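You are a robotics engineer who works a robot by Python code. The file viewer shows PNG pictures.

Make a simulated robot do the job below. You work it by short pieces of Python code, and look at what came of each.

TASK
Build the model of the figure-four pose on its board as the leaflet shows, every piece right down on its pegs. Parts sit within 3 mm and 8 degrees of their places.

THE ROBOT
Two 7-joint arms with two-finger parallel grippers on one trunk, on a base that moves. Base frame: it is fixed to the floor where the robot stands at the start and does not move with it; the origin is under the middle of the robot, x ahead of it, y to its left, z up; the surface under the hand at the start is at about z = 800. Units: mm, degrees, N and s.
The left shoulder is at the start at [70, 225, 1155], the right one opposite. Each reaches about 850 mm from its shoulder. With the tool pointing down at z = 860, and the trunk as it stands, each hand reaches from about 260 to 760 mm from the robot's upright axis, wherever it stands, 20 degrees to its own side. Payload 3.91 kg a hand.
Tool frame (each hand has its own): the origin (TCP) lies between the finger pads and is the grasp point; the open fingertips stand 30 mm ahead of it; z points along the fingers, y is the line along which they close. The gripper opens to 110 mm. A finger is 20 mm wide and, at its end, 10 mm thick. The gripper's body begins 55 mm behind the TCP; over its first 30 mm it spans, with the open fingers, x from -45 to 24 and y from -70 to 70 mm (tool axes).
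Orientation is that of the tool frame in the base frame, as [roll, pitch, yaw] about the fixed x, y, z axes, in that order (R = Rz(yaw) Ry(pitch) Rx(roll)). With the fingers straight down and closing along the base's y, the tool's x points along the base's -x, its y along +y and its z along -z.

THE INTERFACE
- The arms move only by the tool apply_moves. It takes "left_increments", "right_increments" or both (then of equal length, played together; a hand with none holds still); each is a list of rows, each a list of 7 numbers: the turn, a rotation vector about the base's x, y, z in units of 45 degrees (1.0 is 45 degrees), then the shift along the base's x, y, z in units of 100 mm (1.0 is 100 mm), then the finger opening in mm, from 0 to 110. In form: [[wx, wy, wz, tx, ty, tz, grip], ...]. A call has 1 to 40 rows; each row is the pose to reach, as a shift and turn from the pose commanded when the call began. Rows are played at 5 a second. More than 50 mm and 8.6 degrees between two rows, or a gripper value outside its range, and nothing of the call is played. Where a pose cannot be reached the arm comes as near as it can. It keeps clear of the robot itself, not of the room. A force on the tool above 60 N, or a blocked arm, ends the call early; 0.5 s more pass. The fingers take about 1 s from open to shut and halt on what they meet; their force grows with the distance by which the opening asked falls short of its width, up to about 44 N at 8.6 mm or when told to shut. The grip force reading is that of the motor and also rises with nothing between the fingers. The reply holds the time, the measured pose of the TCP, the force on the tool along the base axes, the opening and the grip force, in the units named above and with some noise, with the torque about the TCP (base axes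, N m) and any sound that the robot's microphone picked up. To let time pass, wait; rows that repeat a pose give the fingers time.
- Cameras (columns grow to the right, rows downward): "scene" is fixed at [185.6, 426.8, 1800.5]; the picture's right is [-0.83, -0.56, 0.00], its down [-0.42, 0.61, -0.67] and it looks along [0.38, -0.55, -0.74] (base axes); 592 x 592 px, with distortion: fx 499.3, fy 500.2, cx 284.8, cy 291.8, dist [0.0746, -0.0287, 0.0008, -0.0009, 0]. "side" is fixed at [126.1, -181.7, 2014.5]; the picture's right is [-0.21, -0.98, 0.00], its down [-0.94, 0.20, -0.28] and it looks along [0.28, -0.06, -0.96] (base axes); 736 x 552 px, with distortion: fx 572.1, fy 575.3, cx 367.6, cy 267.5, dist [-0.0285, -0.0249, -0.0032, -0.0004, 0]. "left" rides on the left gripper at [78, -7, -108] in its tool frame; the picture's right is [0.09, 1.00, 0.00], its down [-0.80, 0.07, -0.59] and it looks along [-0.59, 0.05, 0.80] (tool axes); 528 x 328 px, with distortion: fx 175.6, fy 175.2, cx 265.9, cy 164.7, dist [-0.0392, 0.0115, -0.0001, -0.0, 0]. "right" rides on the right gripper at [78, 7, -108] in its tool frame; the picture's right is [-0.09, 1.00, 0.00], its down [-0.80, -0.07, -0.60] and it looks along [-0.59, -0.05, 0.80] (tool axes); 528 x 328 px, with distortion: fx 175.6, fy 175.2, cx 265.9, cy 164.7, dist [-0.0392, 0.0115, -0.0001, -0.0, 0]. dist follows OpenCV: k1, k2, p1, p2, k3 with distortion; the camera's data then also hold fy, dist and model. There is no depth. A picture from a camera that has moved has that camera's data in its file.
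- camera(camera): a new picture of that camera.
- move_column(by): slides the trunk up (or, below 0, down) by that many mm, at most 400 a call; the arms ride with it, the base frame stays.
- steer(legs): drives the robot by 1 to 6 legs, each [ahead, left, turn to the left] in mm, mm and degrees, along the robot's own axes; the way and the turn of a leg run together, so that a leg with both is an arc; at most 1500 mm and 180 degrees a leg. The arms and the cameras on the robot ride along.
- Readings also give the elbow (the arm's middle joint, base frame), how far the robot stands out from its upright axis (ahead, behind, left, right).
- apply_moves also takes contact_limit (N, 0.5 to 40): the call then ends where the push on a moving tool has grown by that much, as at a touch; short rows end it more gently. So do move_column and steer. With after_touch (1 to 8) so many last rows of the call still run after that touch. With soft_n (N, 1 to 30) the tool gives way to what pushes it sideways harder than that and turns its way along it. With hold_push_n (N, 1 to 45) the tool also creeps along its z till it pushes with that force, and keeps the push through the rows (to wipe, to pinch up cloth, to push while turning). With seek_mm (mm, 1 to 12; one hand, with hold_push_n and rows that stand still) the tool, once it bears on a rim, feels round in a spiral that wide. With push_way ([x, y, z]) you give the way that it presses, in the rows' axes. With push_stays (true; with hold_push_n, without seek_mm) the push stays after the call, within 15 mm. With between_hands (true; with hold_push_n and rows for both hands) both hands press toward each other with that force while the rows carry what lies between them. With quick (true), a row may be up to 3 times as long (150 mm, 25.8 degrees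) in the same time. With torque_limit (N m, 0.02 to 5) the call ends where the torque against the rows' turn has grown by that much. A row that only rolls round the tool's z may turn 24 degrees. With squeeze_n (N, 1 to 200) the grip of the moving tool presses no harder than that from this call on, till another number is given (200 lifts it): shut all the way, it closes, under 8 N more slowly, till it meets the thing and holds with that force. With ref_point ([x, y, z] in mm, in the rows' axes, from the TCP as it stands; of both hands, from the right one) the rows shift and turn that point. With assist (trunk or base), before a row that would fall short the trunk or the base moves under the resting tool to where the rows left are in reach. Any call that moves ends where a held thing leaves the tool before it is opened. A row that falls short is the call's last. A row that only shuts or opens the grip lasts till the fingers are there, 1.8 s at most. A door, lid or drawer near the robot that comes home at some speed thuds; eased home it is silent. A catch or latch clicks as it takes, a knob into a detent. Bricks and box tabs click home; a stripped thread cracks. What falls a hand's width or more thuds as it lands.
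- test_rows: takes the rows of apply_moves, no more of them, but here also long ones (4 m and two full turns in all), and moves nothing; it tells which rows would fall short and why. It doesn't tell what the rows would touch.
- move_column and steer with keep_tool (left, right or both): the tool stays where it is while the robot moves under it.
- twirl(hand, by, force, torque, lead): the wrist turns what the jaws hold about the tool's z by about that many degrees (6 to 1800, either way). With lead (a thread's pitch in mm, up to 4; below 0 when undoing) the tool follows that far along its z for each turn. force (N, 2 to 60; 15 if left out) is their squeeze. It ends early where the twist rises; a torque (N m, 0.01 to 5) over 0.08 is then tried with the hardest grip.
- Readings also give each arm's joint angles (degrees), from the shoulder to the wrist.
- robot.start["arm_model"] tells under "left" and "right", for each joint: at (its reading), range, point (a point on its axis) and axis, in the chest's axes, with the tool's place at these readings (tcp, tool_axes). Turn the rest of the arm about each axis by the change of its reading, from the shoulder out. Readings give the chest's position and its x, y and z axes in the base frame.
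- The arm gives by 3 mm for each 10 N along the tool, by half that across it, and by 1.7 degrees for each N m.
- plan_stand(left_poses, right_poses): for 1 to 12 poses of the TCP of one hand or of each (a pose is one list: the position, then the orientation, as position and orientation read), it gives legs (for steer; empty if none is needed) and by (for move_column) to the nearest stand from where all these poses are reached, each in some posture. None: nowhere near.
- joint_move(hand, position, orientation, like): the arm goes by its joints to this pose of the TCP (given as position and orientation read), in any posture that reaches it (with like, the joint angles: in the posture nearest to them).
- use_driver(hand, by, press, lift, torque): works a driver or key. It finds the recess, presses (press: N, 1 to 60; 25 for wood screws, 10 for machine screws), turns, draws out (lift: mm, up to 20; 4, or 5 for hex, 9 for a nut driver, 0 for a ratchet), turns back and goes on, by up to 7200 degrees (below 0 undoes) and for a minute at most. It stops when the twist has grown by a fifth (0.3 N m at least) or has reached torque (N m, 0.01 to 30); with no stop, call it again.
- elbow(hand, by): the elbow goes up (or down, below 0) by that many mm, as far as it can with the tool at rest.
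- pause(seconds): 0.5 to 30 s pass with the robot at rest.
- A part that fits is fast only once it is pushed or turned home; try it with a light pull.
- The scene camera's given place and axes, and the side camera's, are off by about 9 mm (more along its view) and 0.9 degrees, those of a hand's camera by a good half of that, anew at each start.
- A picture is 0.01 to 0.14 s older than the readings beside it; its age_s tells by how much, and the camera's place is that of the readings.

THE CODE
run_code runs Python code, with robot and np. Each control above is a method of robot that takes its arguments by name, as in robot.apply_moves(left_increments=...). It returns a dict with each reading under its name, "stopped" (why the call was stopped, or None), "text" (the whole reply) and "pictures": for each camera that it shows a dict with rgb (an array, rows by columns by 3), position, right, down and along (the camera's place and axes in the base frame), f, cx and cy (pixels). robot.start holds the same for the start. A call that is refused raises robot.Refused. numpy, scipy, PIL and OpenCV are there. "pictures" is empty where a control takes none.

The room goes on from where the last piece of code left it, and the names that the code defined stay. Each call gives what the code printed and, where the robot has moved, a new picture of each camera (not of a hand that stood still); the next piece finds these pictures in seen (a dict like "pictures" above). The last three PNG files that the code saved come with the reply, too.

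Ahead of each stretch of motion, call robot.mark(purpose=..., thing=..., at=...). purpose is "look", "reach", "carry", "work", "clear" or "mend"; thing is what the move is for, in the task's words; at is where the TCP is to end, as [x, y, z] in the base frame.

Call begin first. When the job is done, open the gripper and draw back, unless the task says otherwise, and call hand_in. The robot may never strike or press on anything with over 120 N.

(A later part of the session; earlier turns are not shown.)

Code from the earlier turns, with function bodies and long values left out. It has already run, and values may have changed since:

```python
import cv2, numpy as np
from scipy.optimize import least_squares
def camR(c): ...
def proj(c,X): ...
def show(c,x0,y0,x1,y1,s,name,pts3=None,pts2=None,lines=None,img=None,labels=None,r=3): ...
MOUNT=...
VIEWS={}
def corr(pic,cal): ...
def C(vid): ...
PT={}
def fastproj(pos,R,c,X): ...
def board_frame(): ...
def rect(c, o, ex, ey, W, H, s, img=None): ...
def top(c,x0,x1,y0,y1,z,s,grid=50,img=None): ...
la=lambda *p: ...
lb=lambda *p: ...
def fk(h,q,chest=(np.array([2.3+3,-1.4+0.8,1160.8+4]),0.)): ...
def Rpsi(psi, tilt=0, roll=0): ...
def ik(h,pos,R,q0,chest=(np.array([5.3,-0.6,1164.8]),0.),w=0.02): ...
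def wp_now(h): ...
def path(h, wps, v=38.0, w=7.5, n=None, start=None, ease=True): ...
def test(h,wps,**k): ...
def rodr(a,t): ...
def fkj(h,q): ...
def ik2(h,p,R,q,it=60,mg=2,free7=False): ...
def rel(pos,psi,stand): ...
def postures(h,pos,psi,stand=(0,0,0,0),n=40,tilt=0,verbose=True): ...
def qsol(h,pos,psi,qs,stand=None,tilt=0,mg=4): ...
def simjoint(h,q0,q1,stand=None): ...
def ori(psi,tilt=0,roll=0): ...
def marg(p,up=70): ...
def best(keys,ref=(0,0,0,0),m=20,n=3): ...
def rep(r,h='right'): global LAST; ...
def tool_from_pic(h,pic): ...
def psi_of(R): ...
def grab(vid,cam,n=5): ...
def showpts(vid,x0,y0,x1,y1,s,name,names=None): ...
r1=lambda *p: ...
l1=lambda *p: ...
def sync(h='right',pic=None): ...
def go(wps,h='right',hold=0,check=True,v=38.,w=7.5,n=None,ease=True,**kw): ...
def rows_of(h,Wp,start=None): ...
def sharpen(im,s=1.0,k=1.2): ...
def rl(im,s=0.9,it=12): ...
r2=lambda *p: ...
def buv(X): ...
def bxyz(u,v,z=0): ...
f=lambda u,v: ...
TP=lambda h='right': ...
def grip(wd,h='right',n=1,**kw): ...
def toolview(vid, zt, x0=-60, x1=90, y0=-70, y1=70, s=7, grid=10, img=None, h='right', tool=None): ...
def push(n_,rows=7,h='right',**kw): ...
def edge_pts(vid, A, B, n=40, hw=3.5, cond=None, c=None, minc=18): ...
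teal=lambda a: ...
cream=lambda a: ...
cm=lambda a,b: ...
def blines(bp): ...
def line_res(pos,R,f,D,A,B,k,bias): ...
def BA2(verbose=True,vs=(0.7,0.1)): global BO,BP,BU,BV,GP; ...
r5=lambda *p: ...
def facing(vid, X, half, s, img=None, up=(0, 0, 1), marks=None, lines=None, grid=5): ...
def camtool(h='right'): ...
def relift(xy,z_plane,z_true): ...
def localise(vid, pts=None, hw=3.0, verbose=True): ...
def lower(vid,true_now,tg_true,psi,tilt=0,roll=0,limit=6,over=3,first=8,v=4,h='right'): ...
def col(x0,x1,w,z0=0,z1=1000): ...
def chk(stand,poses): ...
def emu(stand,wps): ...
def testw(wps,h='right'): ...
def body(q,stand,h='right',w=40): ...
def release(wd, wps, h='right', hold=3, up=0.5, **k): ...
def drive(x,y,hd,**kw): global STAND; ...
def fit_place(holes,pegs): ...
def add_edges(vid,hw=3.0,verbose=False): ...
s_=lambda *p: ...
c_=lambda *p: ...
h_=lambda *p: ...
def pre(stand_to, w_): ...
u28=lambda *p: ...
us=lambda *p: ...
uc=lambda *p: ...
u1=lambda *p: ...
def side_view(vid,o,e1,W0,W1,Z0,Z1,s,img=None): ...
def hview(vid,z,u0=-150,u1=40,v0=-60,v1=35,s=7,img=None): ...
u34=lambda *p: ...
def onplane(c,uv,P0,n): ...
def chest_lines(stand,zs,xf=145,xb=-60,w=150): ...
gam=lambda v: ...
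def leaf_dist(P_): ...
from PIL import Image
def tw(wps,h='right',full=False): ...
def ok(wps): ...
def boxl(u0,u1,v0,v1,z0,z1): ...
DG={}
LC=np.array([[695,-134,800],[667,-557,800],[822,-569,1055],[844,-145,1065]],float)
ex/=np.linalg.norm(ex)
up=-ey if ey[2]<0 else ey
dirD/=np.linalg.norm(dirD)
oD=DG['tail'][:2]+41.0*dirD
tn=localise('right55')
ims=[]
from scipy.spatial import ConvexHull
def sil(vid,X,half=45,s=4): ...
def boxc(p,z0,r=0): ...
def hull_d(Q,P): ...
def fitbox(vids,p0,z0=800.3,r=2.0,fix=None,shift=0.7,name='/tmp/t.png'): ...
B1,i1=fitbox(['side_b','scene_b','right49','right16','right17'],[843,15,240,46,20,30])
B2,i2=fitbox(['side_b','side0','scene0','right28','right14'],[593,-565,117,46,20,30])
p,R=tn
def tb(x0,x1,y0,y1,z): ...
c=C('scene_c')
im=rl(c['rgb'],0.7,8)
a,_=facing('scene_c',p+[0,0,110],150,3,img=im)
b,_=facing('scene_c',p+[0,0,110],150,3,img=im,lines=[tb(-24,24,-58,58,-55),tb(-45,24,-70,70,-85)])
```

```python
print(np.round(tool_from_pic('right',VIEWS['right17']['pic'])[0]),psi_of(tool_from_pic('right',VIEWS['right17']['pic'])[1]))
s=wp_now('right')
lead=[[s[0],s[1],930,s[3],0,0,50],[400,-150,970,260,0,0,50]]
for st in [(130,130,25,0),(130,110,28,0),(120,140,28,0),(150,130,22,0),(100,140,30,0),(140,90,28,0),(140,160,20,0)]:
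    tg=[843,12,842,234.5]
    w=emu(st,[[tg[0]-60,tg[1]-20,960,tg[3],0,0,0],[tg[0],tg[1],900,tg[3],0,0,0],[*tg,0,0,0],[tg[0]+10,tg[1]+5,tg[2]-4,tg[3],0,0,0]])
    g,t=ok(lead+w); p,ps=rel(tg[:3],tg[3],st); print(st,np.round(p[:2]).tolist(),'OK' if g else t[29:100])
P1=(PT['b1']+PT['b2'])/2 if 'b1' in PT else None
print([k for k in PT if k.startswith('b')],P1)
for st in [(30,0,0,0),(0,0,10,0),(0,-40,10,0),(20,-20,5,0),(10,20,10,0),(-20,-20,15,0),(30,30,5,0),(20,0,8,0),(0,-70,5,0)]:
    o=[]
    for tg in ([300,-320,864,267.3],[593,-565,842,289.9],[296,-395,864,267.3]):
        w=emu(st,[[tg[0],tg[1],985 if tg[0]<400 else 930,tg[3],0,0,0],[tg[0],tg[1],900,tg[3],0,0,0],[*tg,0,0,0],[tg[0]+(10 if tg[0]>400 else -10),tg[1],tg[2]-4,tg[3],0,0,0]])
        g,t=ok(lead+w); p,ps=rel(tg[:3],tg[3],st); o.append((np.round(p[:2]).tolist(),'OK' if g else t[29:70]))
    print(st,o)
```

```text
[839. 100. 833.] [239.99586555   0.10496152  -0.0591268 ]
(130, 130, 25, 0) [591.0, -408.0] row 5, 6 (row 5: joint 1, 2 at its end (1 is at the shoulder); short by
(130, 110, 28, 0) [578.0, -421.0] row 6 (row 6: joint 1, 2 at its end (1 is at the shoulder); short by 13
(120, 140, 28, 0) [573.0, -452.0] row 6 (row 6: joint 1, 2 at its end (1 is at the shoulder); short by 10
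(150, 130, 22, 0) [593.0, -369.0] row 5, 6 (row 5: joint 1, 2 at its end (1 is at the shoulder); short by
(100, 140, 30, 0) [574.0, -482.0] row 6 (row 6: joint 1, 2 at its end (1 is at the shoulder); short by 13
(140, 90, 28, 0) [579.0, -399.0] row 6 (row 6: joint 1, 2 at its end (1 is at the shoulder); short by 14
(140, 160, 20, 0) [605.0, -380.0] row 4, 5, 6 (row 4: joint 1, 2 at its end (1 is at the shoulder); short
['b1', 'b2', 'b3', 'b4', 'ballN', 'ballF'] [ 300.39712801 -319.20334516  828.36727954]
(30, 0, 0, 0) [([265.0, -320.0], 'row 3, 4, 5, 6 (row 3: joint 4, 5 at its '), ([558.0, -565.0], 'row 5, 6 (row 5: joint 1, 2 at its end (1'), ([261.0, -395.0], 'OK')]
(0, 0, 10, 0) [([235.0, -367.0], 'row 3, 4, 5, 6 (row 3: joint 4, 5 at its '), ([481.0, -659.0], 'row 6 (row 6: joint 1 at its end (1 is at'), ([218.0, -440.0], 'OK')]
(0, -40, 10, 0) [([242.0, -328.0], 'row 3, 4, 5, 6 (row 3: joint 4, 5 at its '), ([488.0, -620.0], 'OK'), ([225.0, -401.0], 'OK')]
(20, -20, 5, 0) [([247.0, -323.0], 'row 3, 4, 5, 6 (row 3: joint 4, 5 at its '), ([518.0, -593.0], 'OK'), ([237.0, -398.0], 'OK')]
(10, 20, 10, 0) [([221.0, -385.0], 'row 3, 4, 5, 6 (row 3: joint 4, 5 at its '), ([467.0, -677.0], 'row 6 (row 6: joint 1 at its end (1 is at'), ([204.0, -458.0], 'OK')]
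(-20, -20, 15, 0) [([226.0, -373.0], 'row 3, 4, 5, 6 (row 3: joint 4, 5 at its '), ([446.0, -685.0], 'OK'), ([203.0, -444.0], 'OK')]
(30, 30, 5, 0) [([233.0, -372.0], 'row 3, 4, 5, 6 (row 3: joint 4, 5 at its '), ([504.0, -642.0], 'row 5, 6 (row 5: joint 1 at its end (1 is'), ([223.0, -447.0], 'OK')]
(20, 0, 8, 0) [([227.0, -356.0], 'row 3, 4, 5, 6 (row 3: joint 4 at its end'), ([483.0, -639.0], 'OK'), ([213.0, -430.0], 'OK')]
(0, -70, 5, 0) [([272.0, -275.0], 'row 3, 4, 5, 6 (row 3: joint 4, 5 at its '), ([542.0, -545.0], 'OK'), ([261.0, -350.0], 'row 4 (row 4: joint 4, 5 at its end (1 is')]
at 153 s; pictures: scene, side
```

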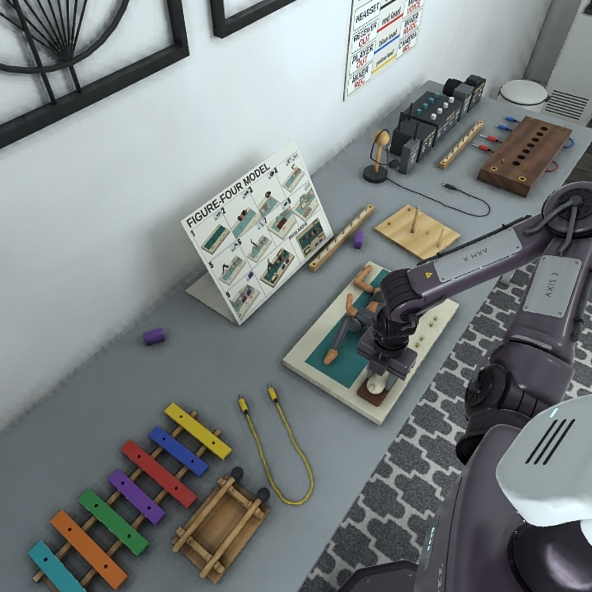

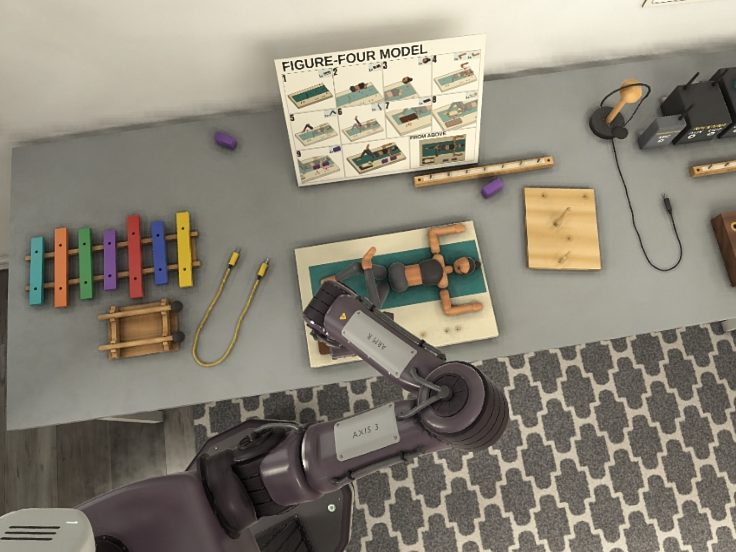

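```python
print(np.round(Rpsi(0,15,0),2))   # columns: tool x,y,z
sg=1 if Rpsi(0,15,0)[0,2]<0 else -1   # sign with which the top leans toward tool +x
T1=15*sg; print('tilt',T1)
for st in [(130,130,25,0),(150,130,22,0),(120,110,25,0),(110,130,25,0),(140,100,22,0),(140,140,22,0)]:
    tg=[843,12,842,234.5]
    w=emu(st,[[tg[0]-60,tg[1]-20,960,tg[3],T1,0,0],[tg[0],tg[1],900,tg[3],T1,0,0],[*tg,T1,0,0],[tg[0]+12,tg[1]+5,tg[2]-4,tg[3],T1,0,0]])
    g,t=ok(lead+w); p,ps=rel(tg[:3],tg[3],st); print(st,np.round(p[:2]).tolist(),'OK' if g else t[29:100])
for st in [(0,-40,10,0),(20,-20,5,0),(10,-20,8,0),(10,-10,8,0),(0,-20,12,0),(20,0,8,0),(-20,-20,15,0),(20,-10,10,0)]:
    o=[]
    for tg,tl in (([300,-320,864,267.3],T1),([593,-565,842,289.9],0),([296,-395,864,267.3],0)):
        w=emu(st,[[tg[0],tg[1],985 if tg[0]<400 else 930,tg[3],tl,0,0],[tg[0],tg[1],900,tg[3],tl,0,0],[*tg,tl,0,0],[tg[0]+(10 if tg[0]>400 else -10),tg[1],tg[2]-4,tg[3],tl,0,0]])
        g,t=ok(lead+w); p,ps=rel(tg[:3],tg[3],st); o.append((np.round(p[:2]).tolist(),'OK' if g else t[29:70]))
    print(st,o)
```

```text
[[ 0.97  0.    0.26]
 [ 0.   -1.    0.  ]
 [ 0.26  0.   -0.97]]
tilt -15
(130, 130, 25, 0) [591.0, -408.0] OK
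(150, 130, 22, 0) [593.0, -369.0] OK
(120, 110, 25, 0) [609.0, -394.0] OK
(110, 130, 25, 0) [609.0, -417.0] OK
(140, 100, 22, 0) [614.0, -345.0] OK
(140, 140, 22, 0) [599.0, -382.0] OK
(0, -40, 10, 0) [([242.0, -328.0], 'row 3, 4 (row 3: joint 4, 5 at its end (1'), ([488.0, -620.0], 'OK'), ([225.0, -401.0], 'OK')]
(20, -20, 5, 0) [([247.0, -323.0], 'row 3, 4 (row 3: joint 4, 5 at its end (1'), ([518.0, -593.0], 'OK'), ([237.0, -398.0], 'OK')]
(10, -20, 8, 0) [([240.0, -337.0], 'row 3, 4 (row 3: joint 4, 5 at its end (1'), ([496.0, -621.0], 'OK'), ([226.0, -411.0], 'OK')]
(10, -10, 8, 0) [([239.0, -347.0], 'OK'), ([495.0, -631.0], 'row 6 (row 6: joint 1 at its end (1 is at'), ([224.0, -421.0], 'OK')]
(0, -20, 12, 0) [([226.0, -356.0], 'row 3, 4 (row 3: joint 4, 5 at its end (1'), ([461.0, -656.0], 'OK'), ([206.0, -428.0], 'OK')]
(20, 0, 8, 0) [([227.0, -356.0], 'row 3 (row 3: joint 4 at its end (1 is at'), ([483.0, -639.0], 'OK'), ([213.0, -430.0], 'OK')]
(-20, -20, 15, 0) [([226.0, -373.0], 'OK'), ([446.0, -685.0], 'OK'), ([203.0, -444.0], 'OK')]
(20, -10, 10, 0) [([217.0, -354.0], 'row 3, 4 (row 3: joint 4, 5 at its end (1'), ([463.0, -646.0], 'OK'), ([200.0, -427.0], 'OK')]
at 153 s; pictures: scene, side
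```

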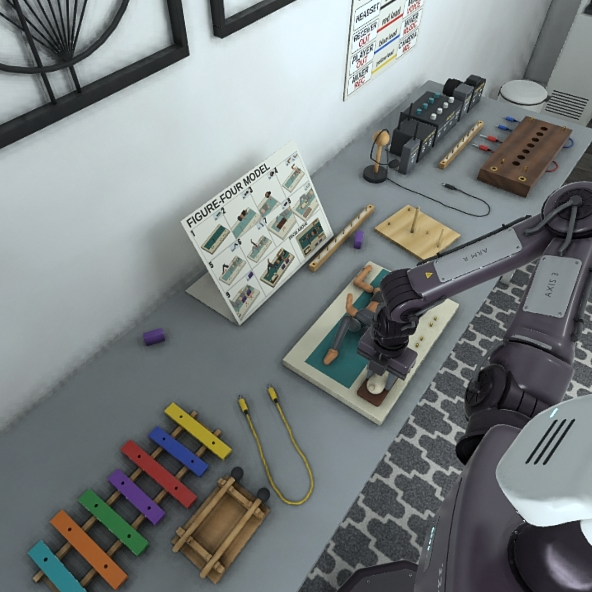

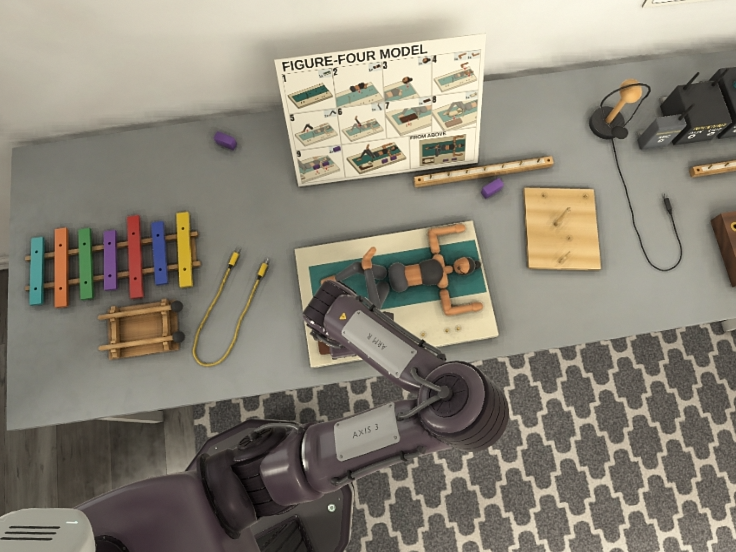

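```python
for T1 in (-15,-20):
  for st in [(-20,-20,15,0),(-30,-30,18,0),(-40,-30,20,0),(-30,-10,18,0),(-50,-40,22,0)]:
    o=[]
    for d in [(0,0),(9,-9),(-9,9)]:
        s_=(st[0]+d[0],st[1]+d[1],st[2],0)
        w=emu(s_,[[335,-375,1020,267.3,T1,0,0],[305,-330,925,267.3,T1,0,0],[300,-320,890,267.3,T1,0,0],[300,-320,860,267.3,T1,0,0]])
        a=ok(lead+w)[0]
        w=emu(s_,[[450,-480,950,280,0,0,0],[593,-565,900,289.9,0,0,0],[593,-565,840,289.9,0,0,0],[450,-480,950,280,0,0,0],[296,-395,920,267.3,0,0,0],[296,-395,860,267.3,0,0,0]])
        o.append((a,ok(lead+w)[0]))
    print(T1,st,o)
```

```text
-15 (-20, -20, 15, 0) [(True, True), (True, True), (True, False)]
-15 (-30, -30, 18, 0) [(True, True), (True, True), (True, True)]
-15 (-40, -30, 20, 0) [(True, True), (True, True), (True, True)]
-15 (-30, -10, 18, 0) [(True, True), (True, True), (True, False)]
-15 (-50, -40, 22, 0) [(True, True), (True, True), (True, True)]
-20 (-20, -20, 15, 0) [(True, True), (True, True), (True, False)]
-20 (-30, -30, 18, 0) [(True, True), (True, True), (True, True)]
-20 (-40, -30, 20, 0) [(True, True), (True, True), (True, True)]
-20 (-30, -10, 18, 0) [(True, True), (True, True), (True, False)]
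-20 (-50, -40, 22, 0) [(True, True), (True, True), (True, True)]
at 153 s; pictures: scene, side
```

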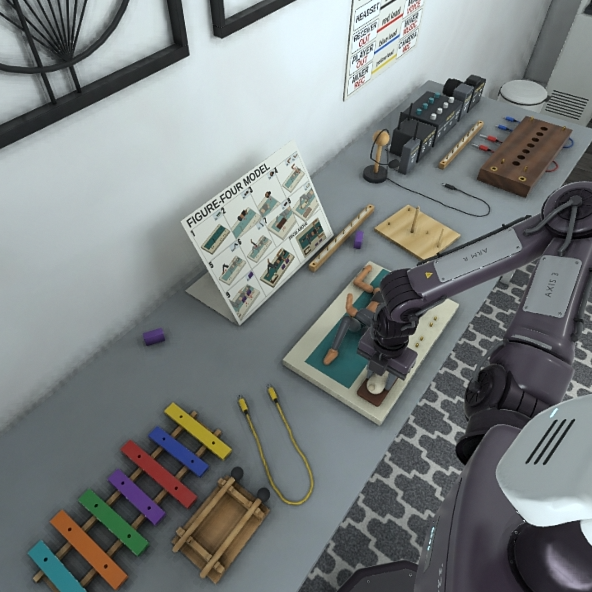

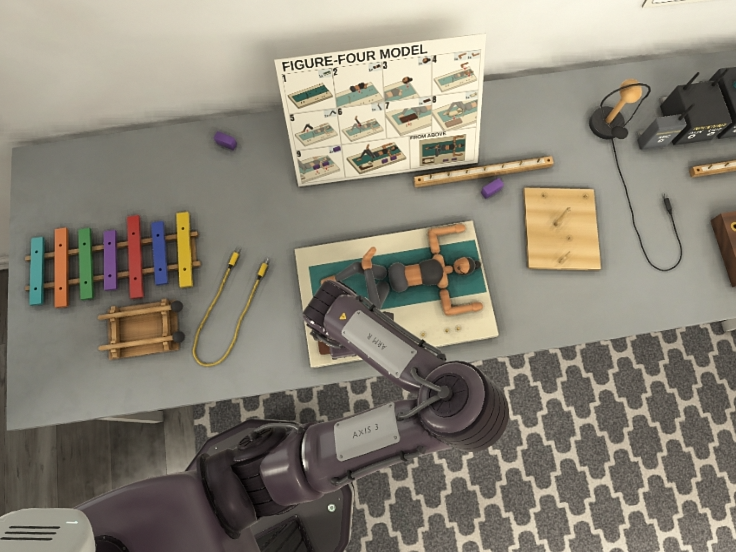

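```python
Cs=(140,135,23,0); Ds=(-40,-30,20,0); T1=-15
w=pre(Cs,[800,0,945,234.5,T1,0,42]); print(np.round(w,1))
s=wp_now('right')
robot.mark(purpose='clear',thing='dog',at=[float(a) for a in w[:3]])
r=release(48,[[s[0],s[1],915,s[3],0,0,48],[s[0]+50,s[1]+25,955,s[3]-8,-3,0,46],w],v=38)
grab('right56','right',4); grab('scene_d','scene',5); grab('side_d','side',5)
c=C('scene_d'); im=rl(c['rgb'],0.7,8)
oS=bxyz(-124.5,-82.1,10.8); exp_=[oS+np.array([np.cos(np.radians(267.25)),np.sin(np.radians(267.25)),0])*((X[:2]-oD)@dirD)+[0,0,X[2]-800.3] for k,X in DG.items() if k in('nose','tail','head')]
a,_=facing('scene_d',bxyz(-124.5,-82.1,20),75,6,img=im,marks=exp_)
c=C('side_d'); im=rl(c['rgb'],0.7,8); b,_=facing('side_d',bxyz(-124.5,-82.1,20),75,6,img=im,marks=exp_)
Image.fromarray(np.hstack([a,b])).save('/tmp/t.png')
```

```text
[613.4 -67.3 945.  225.3 -15.    0.   42. ]
stopped: None | t 157.2
right [613.0, -64.9, 944.7] [179.9, 14.7, -134.5] F [1.2, 0.5, -0.5] T [-0.01, 0.0, 0.03] w 42.0 0.2 q [-42.0, 129.2, 25.2, 91.3, -48.6, 26.9, 95.9]
15 rows now [611.65 -64.12 944.7  225.54 -14.74  -0.09]
right56 tool from pic [611.7 -64.1 944.7] [225.54 -14.74  -0.09]
at 157 s; pictures: scene, right, side, t.png
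```

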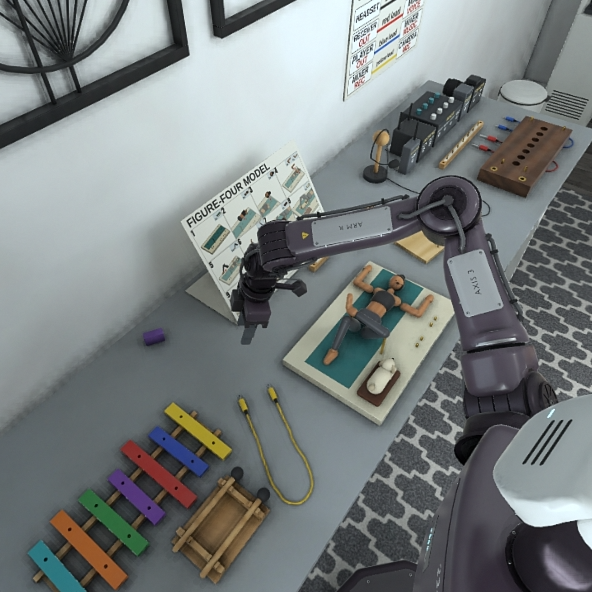

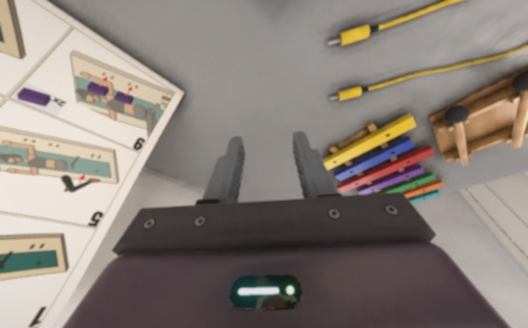

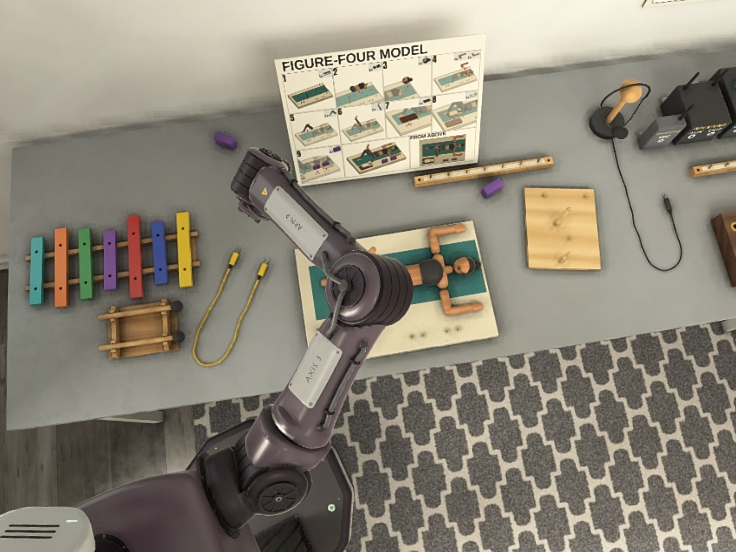

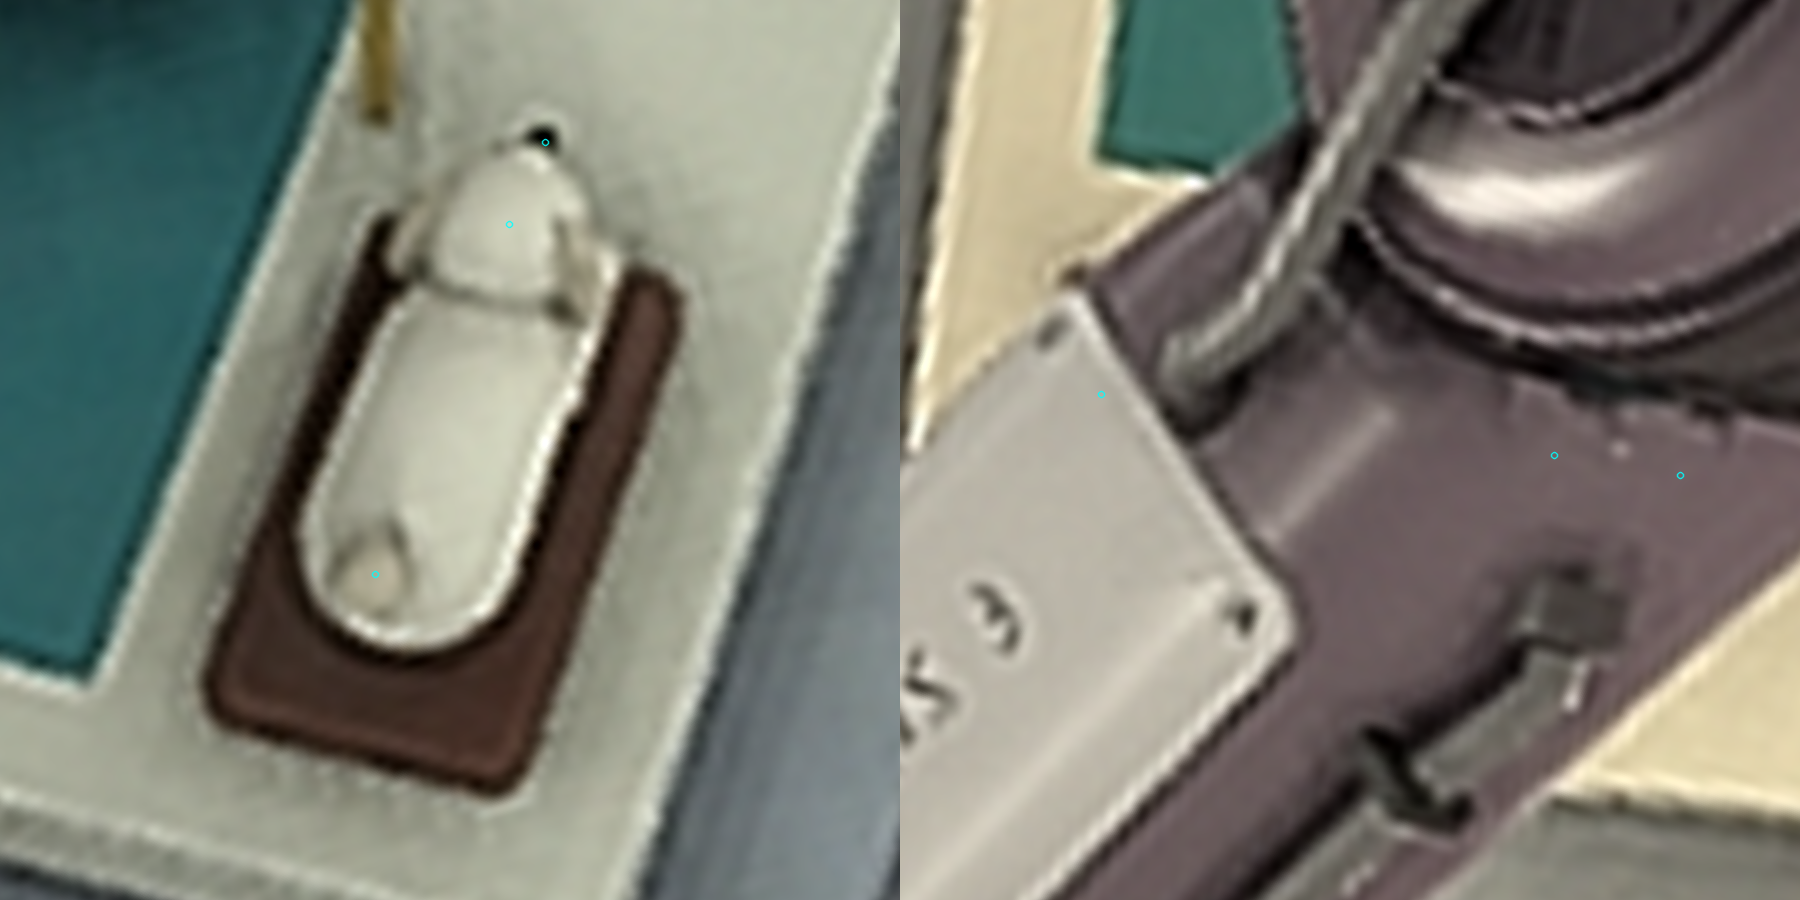

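```python
c=C('right56'); im=rl(c['rgb'],0.9,14)
a=rect(c,LC[0]+ex*(-2)+up*110,ex,-up,120,112,7,im)
robot.mark(purpose='reach',thing='block',at=[842.9,11.8,842.0])
r=drive(*Cs[:3])
grab('right57','right',5)
B1n,i1=fitbox(['right57'],B1,fix=[46,20,29.5],shift=0.01)
b=cv2.resize(i1,(784,784)); Image.fromarray(np.hstack([a,b])).save('/tmp/t.png')
```

```text
leg [137.4 -84.    9.2]
stopped: None | t 159.4
right [799.4, 0.1, 944.7] [179.9, 14.7, -125.4] F [-1.3, 0.4, -0.9] T [-0.01, 0.0, -0.01] w 42.0 0.0 q [-41.9, 129.1, 25.1, 91.3, -48.6, 26.9, 95.9]
stand [141.0, 138.5, 22.942045084533408, 0] [144.6, 134.5, 1157.6] now [800.87   0.5  944.37 234.7  -14.67  -0.04]
right57 tool from pic [800.9   0.5 944.4] [234.7  -14.67  -0.04]
[842.71  12.   234.37  45.96  19.52  29.46] [0. 0.]
at 159 s; pictures: scene, right, left, side, t.png
```

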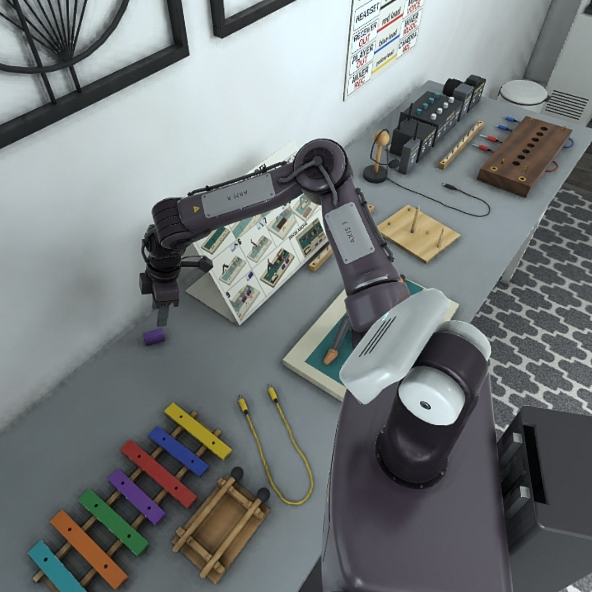

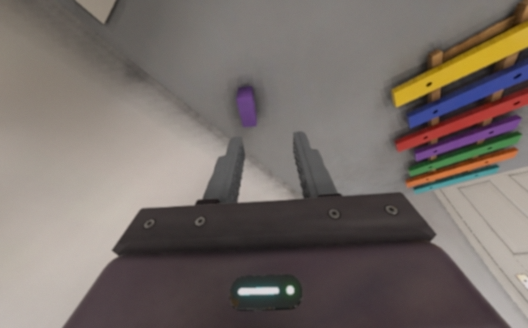

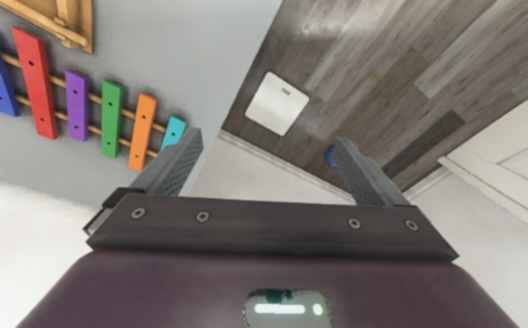

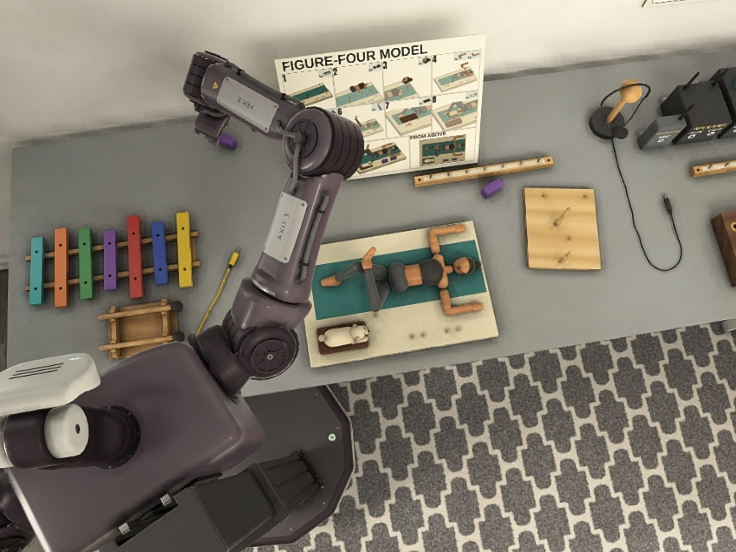

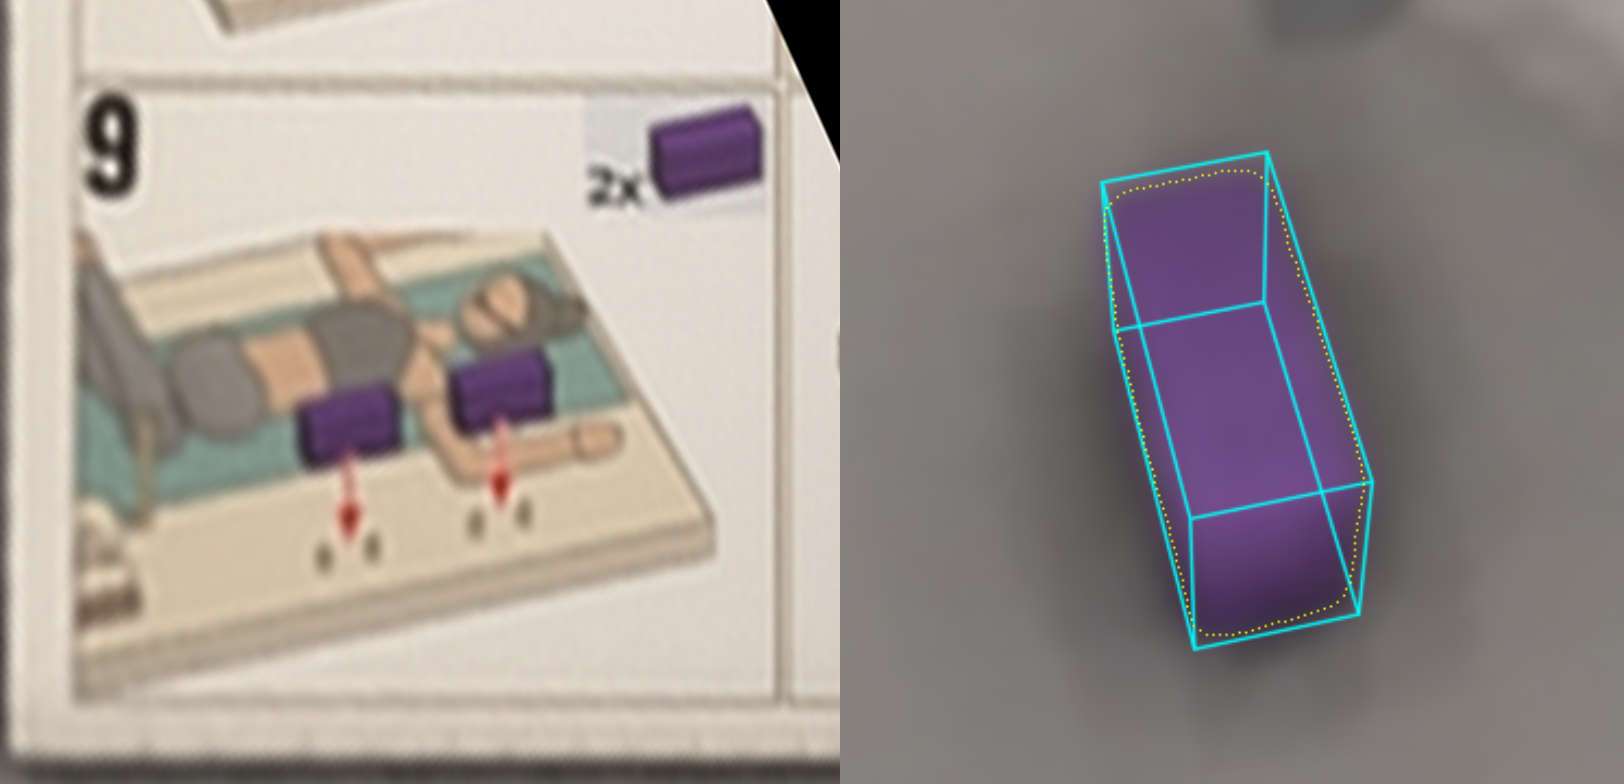

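```python
dB=np.array([np.cos(np.radians(234.4)),np.sin(np.radians(234.4))]); g1=np.array([842.8,11.9])+5.4*dB
r=go([[g1[0]-8,g1[1]-3,895,234.4,T1,0,40],[g1[0],g1[1],868,234.4,T1,0,38],[g1[0],g1[1],842.5,234.4,T1,0,38]],v=26)
grab('right58','right',5)
B1n,i1=fitbox(['right58'],B1,fix=[46,20,29.5],shift=0.01)
p,R=tool_from_pic('right',VIEWS['right58']['pic']); print('block centre in tool',np.round(R.T@(np.r_[B1n[:2],815]-p),2))
Image.fromarray(cv2.resize(i1,(720,720))).save('/tmp/t.png')
```

```text
stopped: None | t 161.1
right [840.1, 7.2, 842.7] [179.9, 15.4, -125.7] F [-0.3, -0.7, 0.7] T [-0.01, 0.02, -0.03] w 38.4 0.2 q [-62.7, 134.1, 28.4, 78.1, -35.4, 25.2, 96.9]
7 rows ["right joints allow a turn about the tool's z of: [80.0, -280.0]"] now [839.58   7.54 843.88 234.42 -15.34  -0.  ]
right58 tool from pic [839.6   7.5 843.9] [234.42 -15.34  -0.  ]
[841.57  13.   234.74  45.98  19.94  29.46] [0. 0.]
block centre in tool [ 2.23  1.56 29.33]
at 161 s; pictures: scene, right, side, t.png
```

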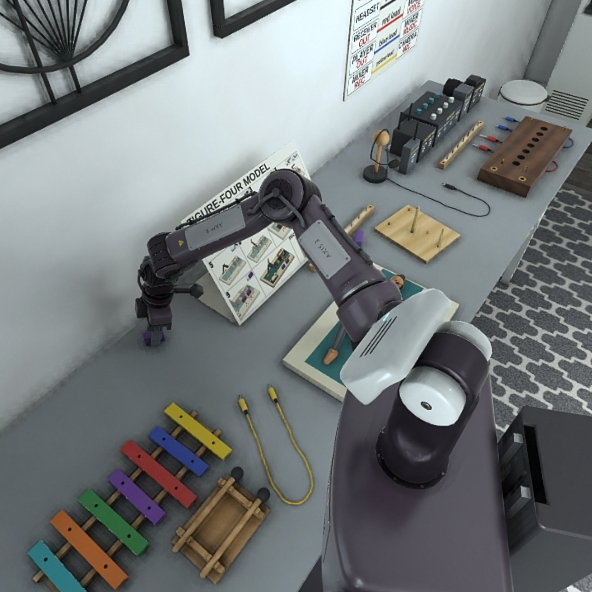

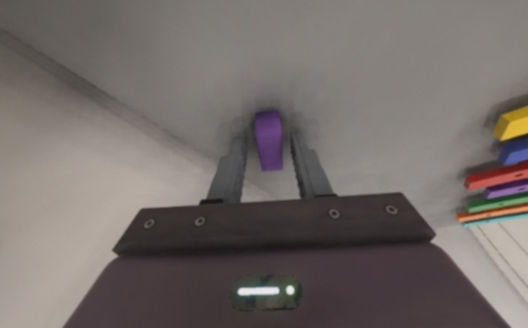

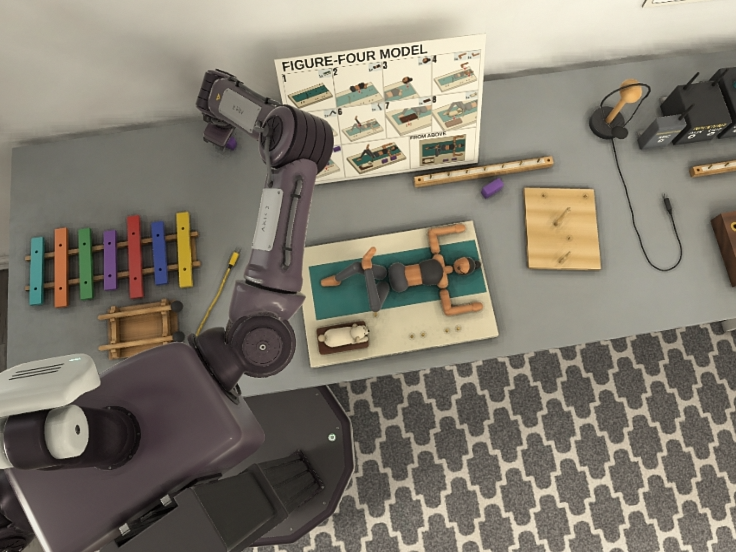

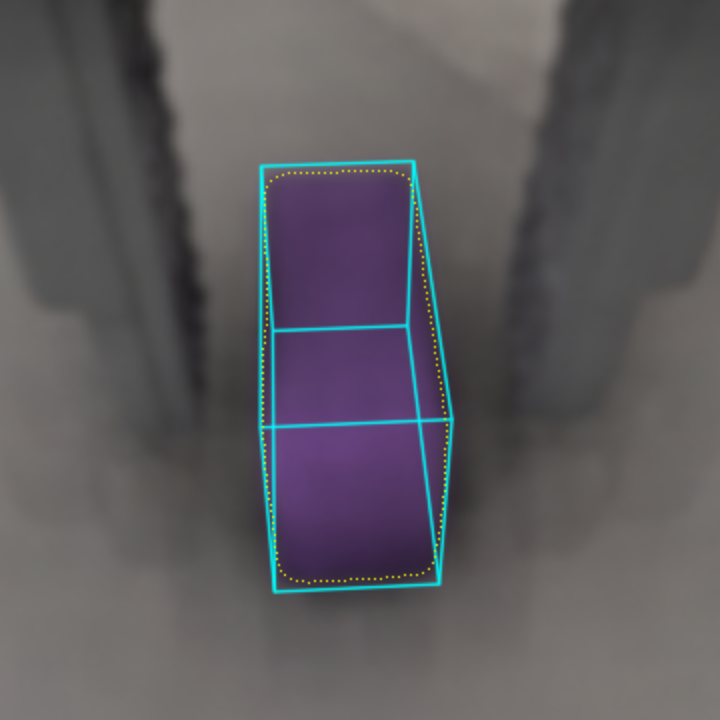

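```python
r=grip(0,squeeze_n=30)
grab('right59','right',6); grab('scene_e','scene',6)
B1g,i1=fitbox(['right59'],B1n,fix=[46,20,29.5],shift=0.01)
p,R=tool_from_pic('right',VIEWS['right59']['pic']); H1=R.T@(np.r_[B1g[:2],800.3]-p); print('block bottom centre in tool',np.round(H1,2),'world off',np.round(R@H1,2),'yaw rel',B1g[2]-psi_of(R)[0])
c=C('scene_e'); im=rl(c['rgb'],0.7,8)
def finger(p,R,y): return np.array([p+R@[x,y,z] for x,z in [(-10,-30),(-10,30),(10,30),(10,-30)]])
Q=boxc(B1g,800.3); L=[Q[[0,1,5,4,0]],Q[[2,3,7,6,2]],finger(p,R,20)]
a,_=facing('scene_e',[842,12,830],50,7.2,img=im); b,_=facing('scene_e',[842,12,830],50,7.2,img=im,lines=L)
Image.fromarray(np.hstack([cv2.resize(i1,(720,720)),a,b])).save('/tmp/t.png')
```

```text
stopped: None | t 162.9
right [838.6, 6.9, 843.0] [179.9, 14.9, -125.7] F [0.5, -0.1, 0.0] T [0.01, 0.0, 0.01] w 19.3 28.7 q [-62.7, 134.4, 28.4, 78.1, -35.7, 25.3, 97.0]
now [837.79   6.49 843.03 234.5  -15.04  -0.01]
right59 tool from pic [837.8   6.5 843. ] [234.5  -15.04  -0.01]
[840.64  10.72 234.4   45.98  19.92  29.46] [0. 0.]
block bottom centre in tool [ 6.16  0.13 42.59] world off [  2.85   4.23 -42.73] yaw rel -0.10385895995602823
at 163 s; pictures: scene, right, side
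```

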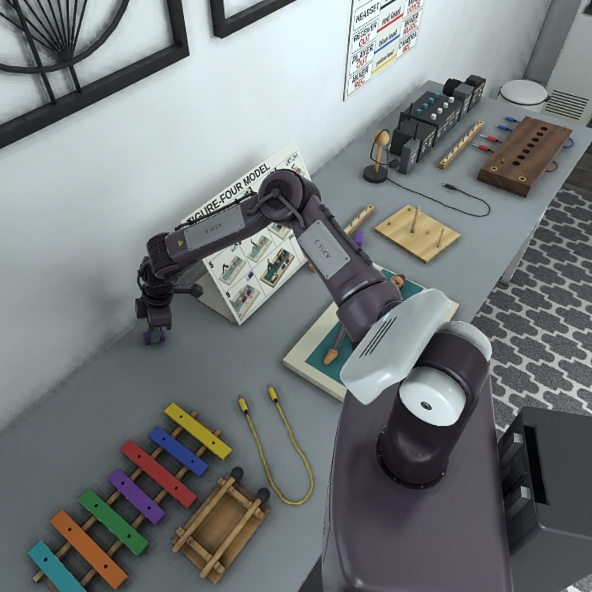

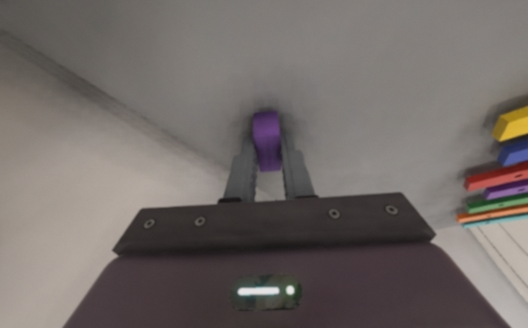

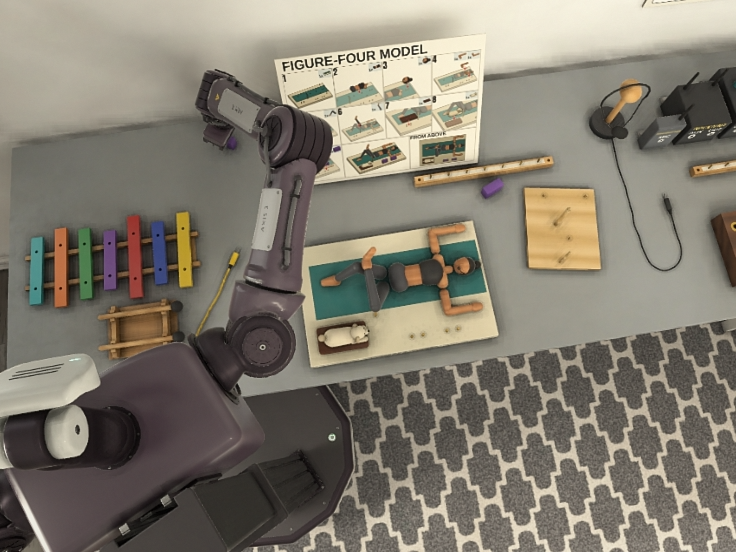

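```python
Image.fromarray(np.hstack([cv2.resize(i1,(720,720)),a,b]).astype(np.uint8)).resize((1800,600)).save('/tmp/u1.png')
```

```text
at 163 s; pictures: u1.png
```

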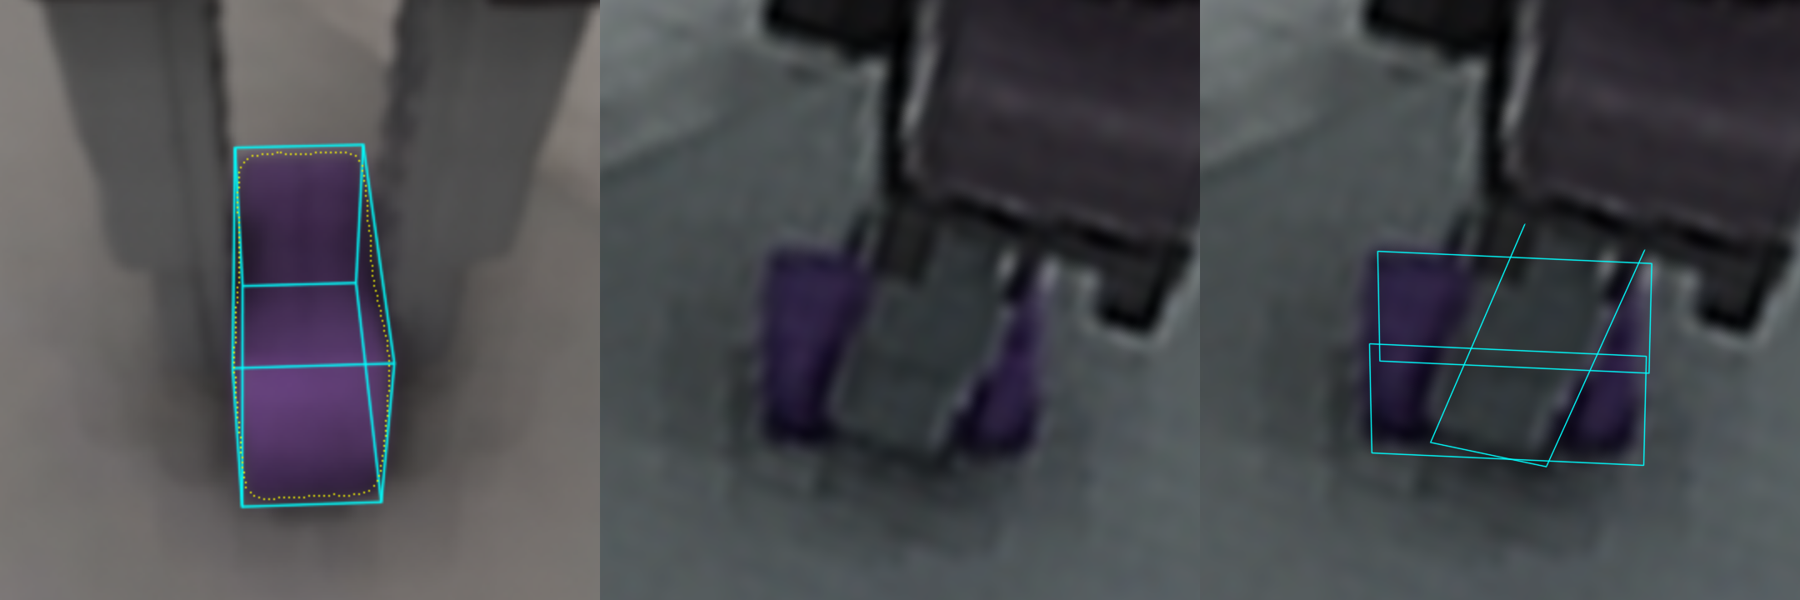

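```python
H1=np.array([5.95,0.13,42.6]); TL1=-15.04; ps1=267.3
P1=(PT['b1']+PT['b2'])/2; P1[2]=822.46; d=PT['b2']-PT['b1']; print(PT['b1'],PT['b2'],np.degrees(np.arctan2(d[1],d[0]))%360)
tg1=P1-Rpsi(ps1,TL1,0)@H1; print(tg1)
robot.mark(purpose='carry',thing='block',at=[float(a) for a in tg1])
w=pre(Ds,[332,-372,1020,ps1,T1,0,0]); print(np.round(w,1))
s=wp_now('right')
r=go([[s[0]-6,s[1],880,s[3],T1,0,0],[720,-35,965,245,T1,0,0],w])
if r is not None and r['stopped'] is None and r['right_gripper_width']>17:
    grab('right60','right',4)
    r=drive(*Ds[:3])
    grab('right61','right',5); tn=localise('right61')
```

```text
[ 300.95799574 -307.32946489  828.42996826] [ 299.83626028 -331.07722542  828.30459083] 267.29561988667524
[ 300.27693165 -324.51180969  865.14471807]
[ 530.1 -184.  1020.   270.2  -15.     0.     0. ]
stopped: None | t 166.2
right [530.8, -183.0, 1022.2] [180.0, 15.0, -90.2] F [0.0, -0.6, 0.0] T [0.01, 0.0, -0.01] w 19.2 28.3 q [48.3, 139.4, -47.7, 130.0, -67.7, 43.1, 34.6]
14 rows ["right joints allow a turn about the tool's z of: [140.0, -210.0]"] now [ 531.75 -183.45 1022.05  269.99  -15.11   -0.09]
right60 tool from pic [ 531.8 -183.4 1022. ] [269.99 -15.11  -0.09]
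leg [-230.1  -90.6   -2.9]
stopped: None | t 167.9
right [328.4, -373.3, 1022.4] [-179.8, 15.2, -92.9] F [-1.1, 0.0, 0.3] T [0.0, -0.05, -0.01] w 19.2 29.0 q [48.2, 139.1, -47.5, 130.1, -67.7, 42.9, 35.0]
stand [-43.2, -36.8, 20.16911682291345, 0] [-45.0, -40.4, 1156.9] now [ 329.88 -371.76 1022.07  267.18  -15.16    0.16]
right61 tool from pic [ 329.9 -371.8 1022.1] [267.18 -15.16   0.16]
right61 {'bF': 59, 'bN': 58, 'mF': 52, 'mN': 34} true tool [ 329.6  -371.64 1022.3 ] [267.24 -15.23   0.18] uvz [ 81.35 -70.99 199.84] true-pic [-0.28  0.12  0.23]
at 168 s; pictures: scene, right, left, side
```

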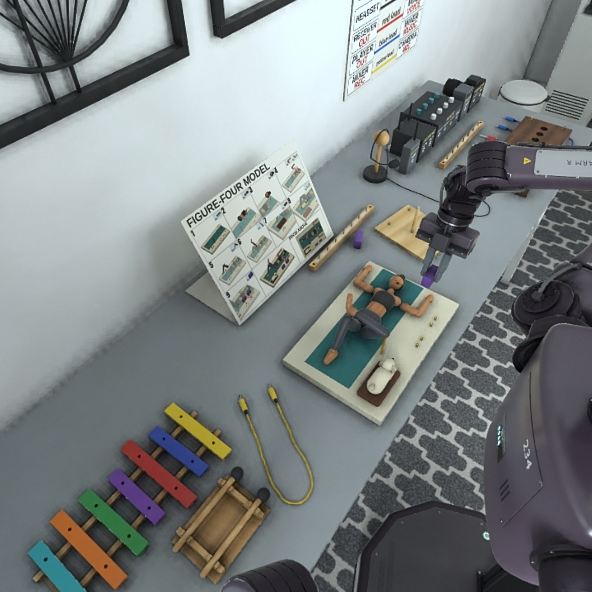

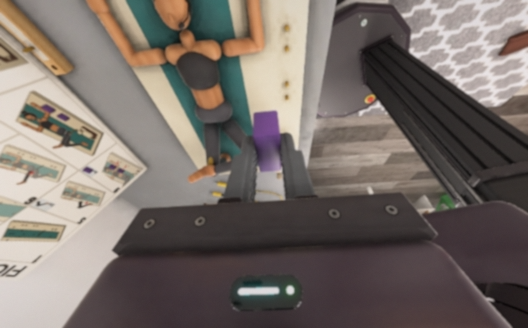

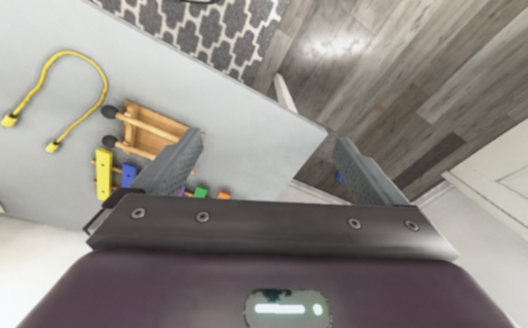

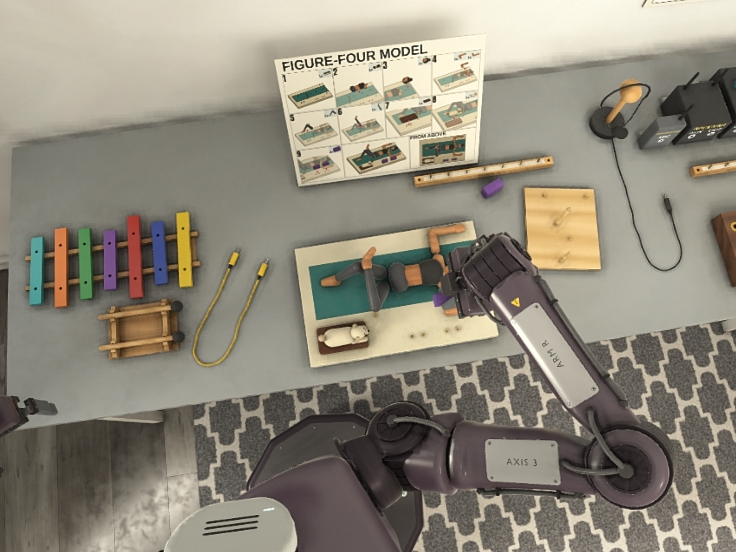

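```python
r=go([[304,-332,930,ps1,TL1,0,0],[tg1[0]+0.3,tg1[1],900,ps1,TL1,0,0],[tg1[0]+0.3,tg1[1],886,ps1,TL1,0,0]],v=28)
grab('right62','right',6); tn=localise('right62')
c=C('right62'); im=rl(c['rgb'],0.8,10)
def pegl(n,h=12): return np.array([[*PT[n][:2],822.46],[*PT[n][:2],822.46+h]])
a=show(c,215,0,335,180,6,None,lines=[pegl(n) for n in ['b1','b2','b3','b4']],img=im)
b=show(C('right59'),215,0,335,180,6,None,img=rl(C('right59')['rgb'],0.8,10))
Image.fromarray(np.hstack([a,b])).save('/tmp/u2.png')
```

```text
stopped: None | t 170.0
right [302.7, -321.8, 885.4] [179.9, 15.0, -93.0] F [0.3, -1.1, -0.3] T [0.0, -0.04, -0.02] w 19.2 28.9 q [52.3, 128.9, -73.4, 139.9, -54.0, 15.7, 40.1]
8 rows ["right joints allow a turn about the tool's z of: [130.0, -220.0]"] now [ 302.88 -321.61  886.56  267.18  -15.05    0.05]
right62 tool from pic [ 302.9 -321.6  886.6] [267.18 -15.05   0.05]
right62 {'bF': 43, 'bN': 26, 'mF': 16, 'mN': 41} true tool [ 303.18 -321.66  885.68] [267.18 -15.03  -0.06] uvz [ 32.69 -99.79  63.22] true-pic [ 0.3  -0.05 -0.89]
Traceback (most recent call last):
  File "code120", line 8, in <module>
    Image.fromarray(np.hstack([a,b])).save('/tmp/u2.png')
    ~~~~~~~~~~~~~~~^^^^^^^^^^^^^^^^^^
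TypeError: Cannot handle this data type: (1, 1, 3), <f4
at 170 s; pictures: scene, right, side
```

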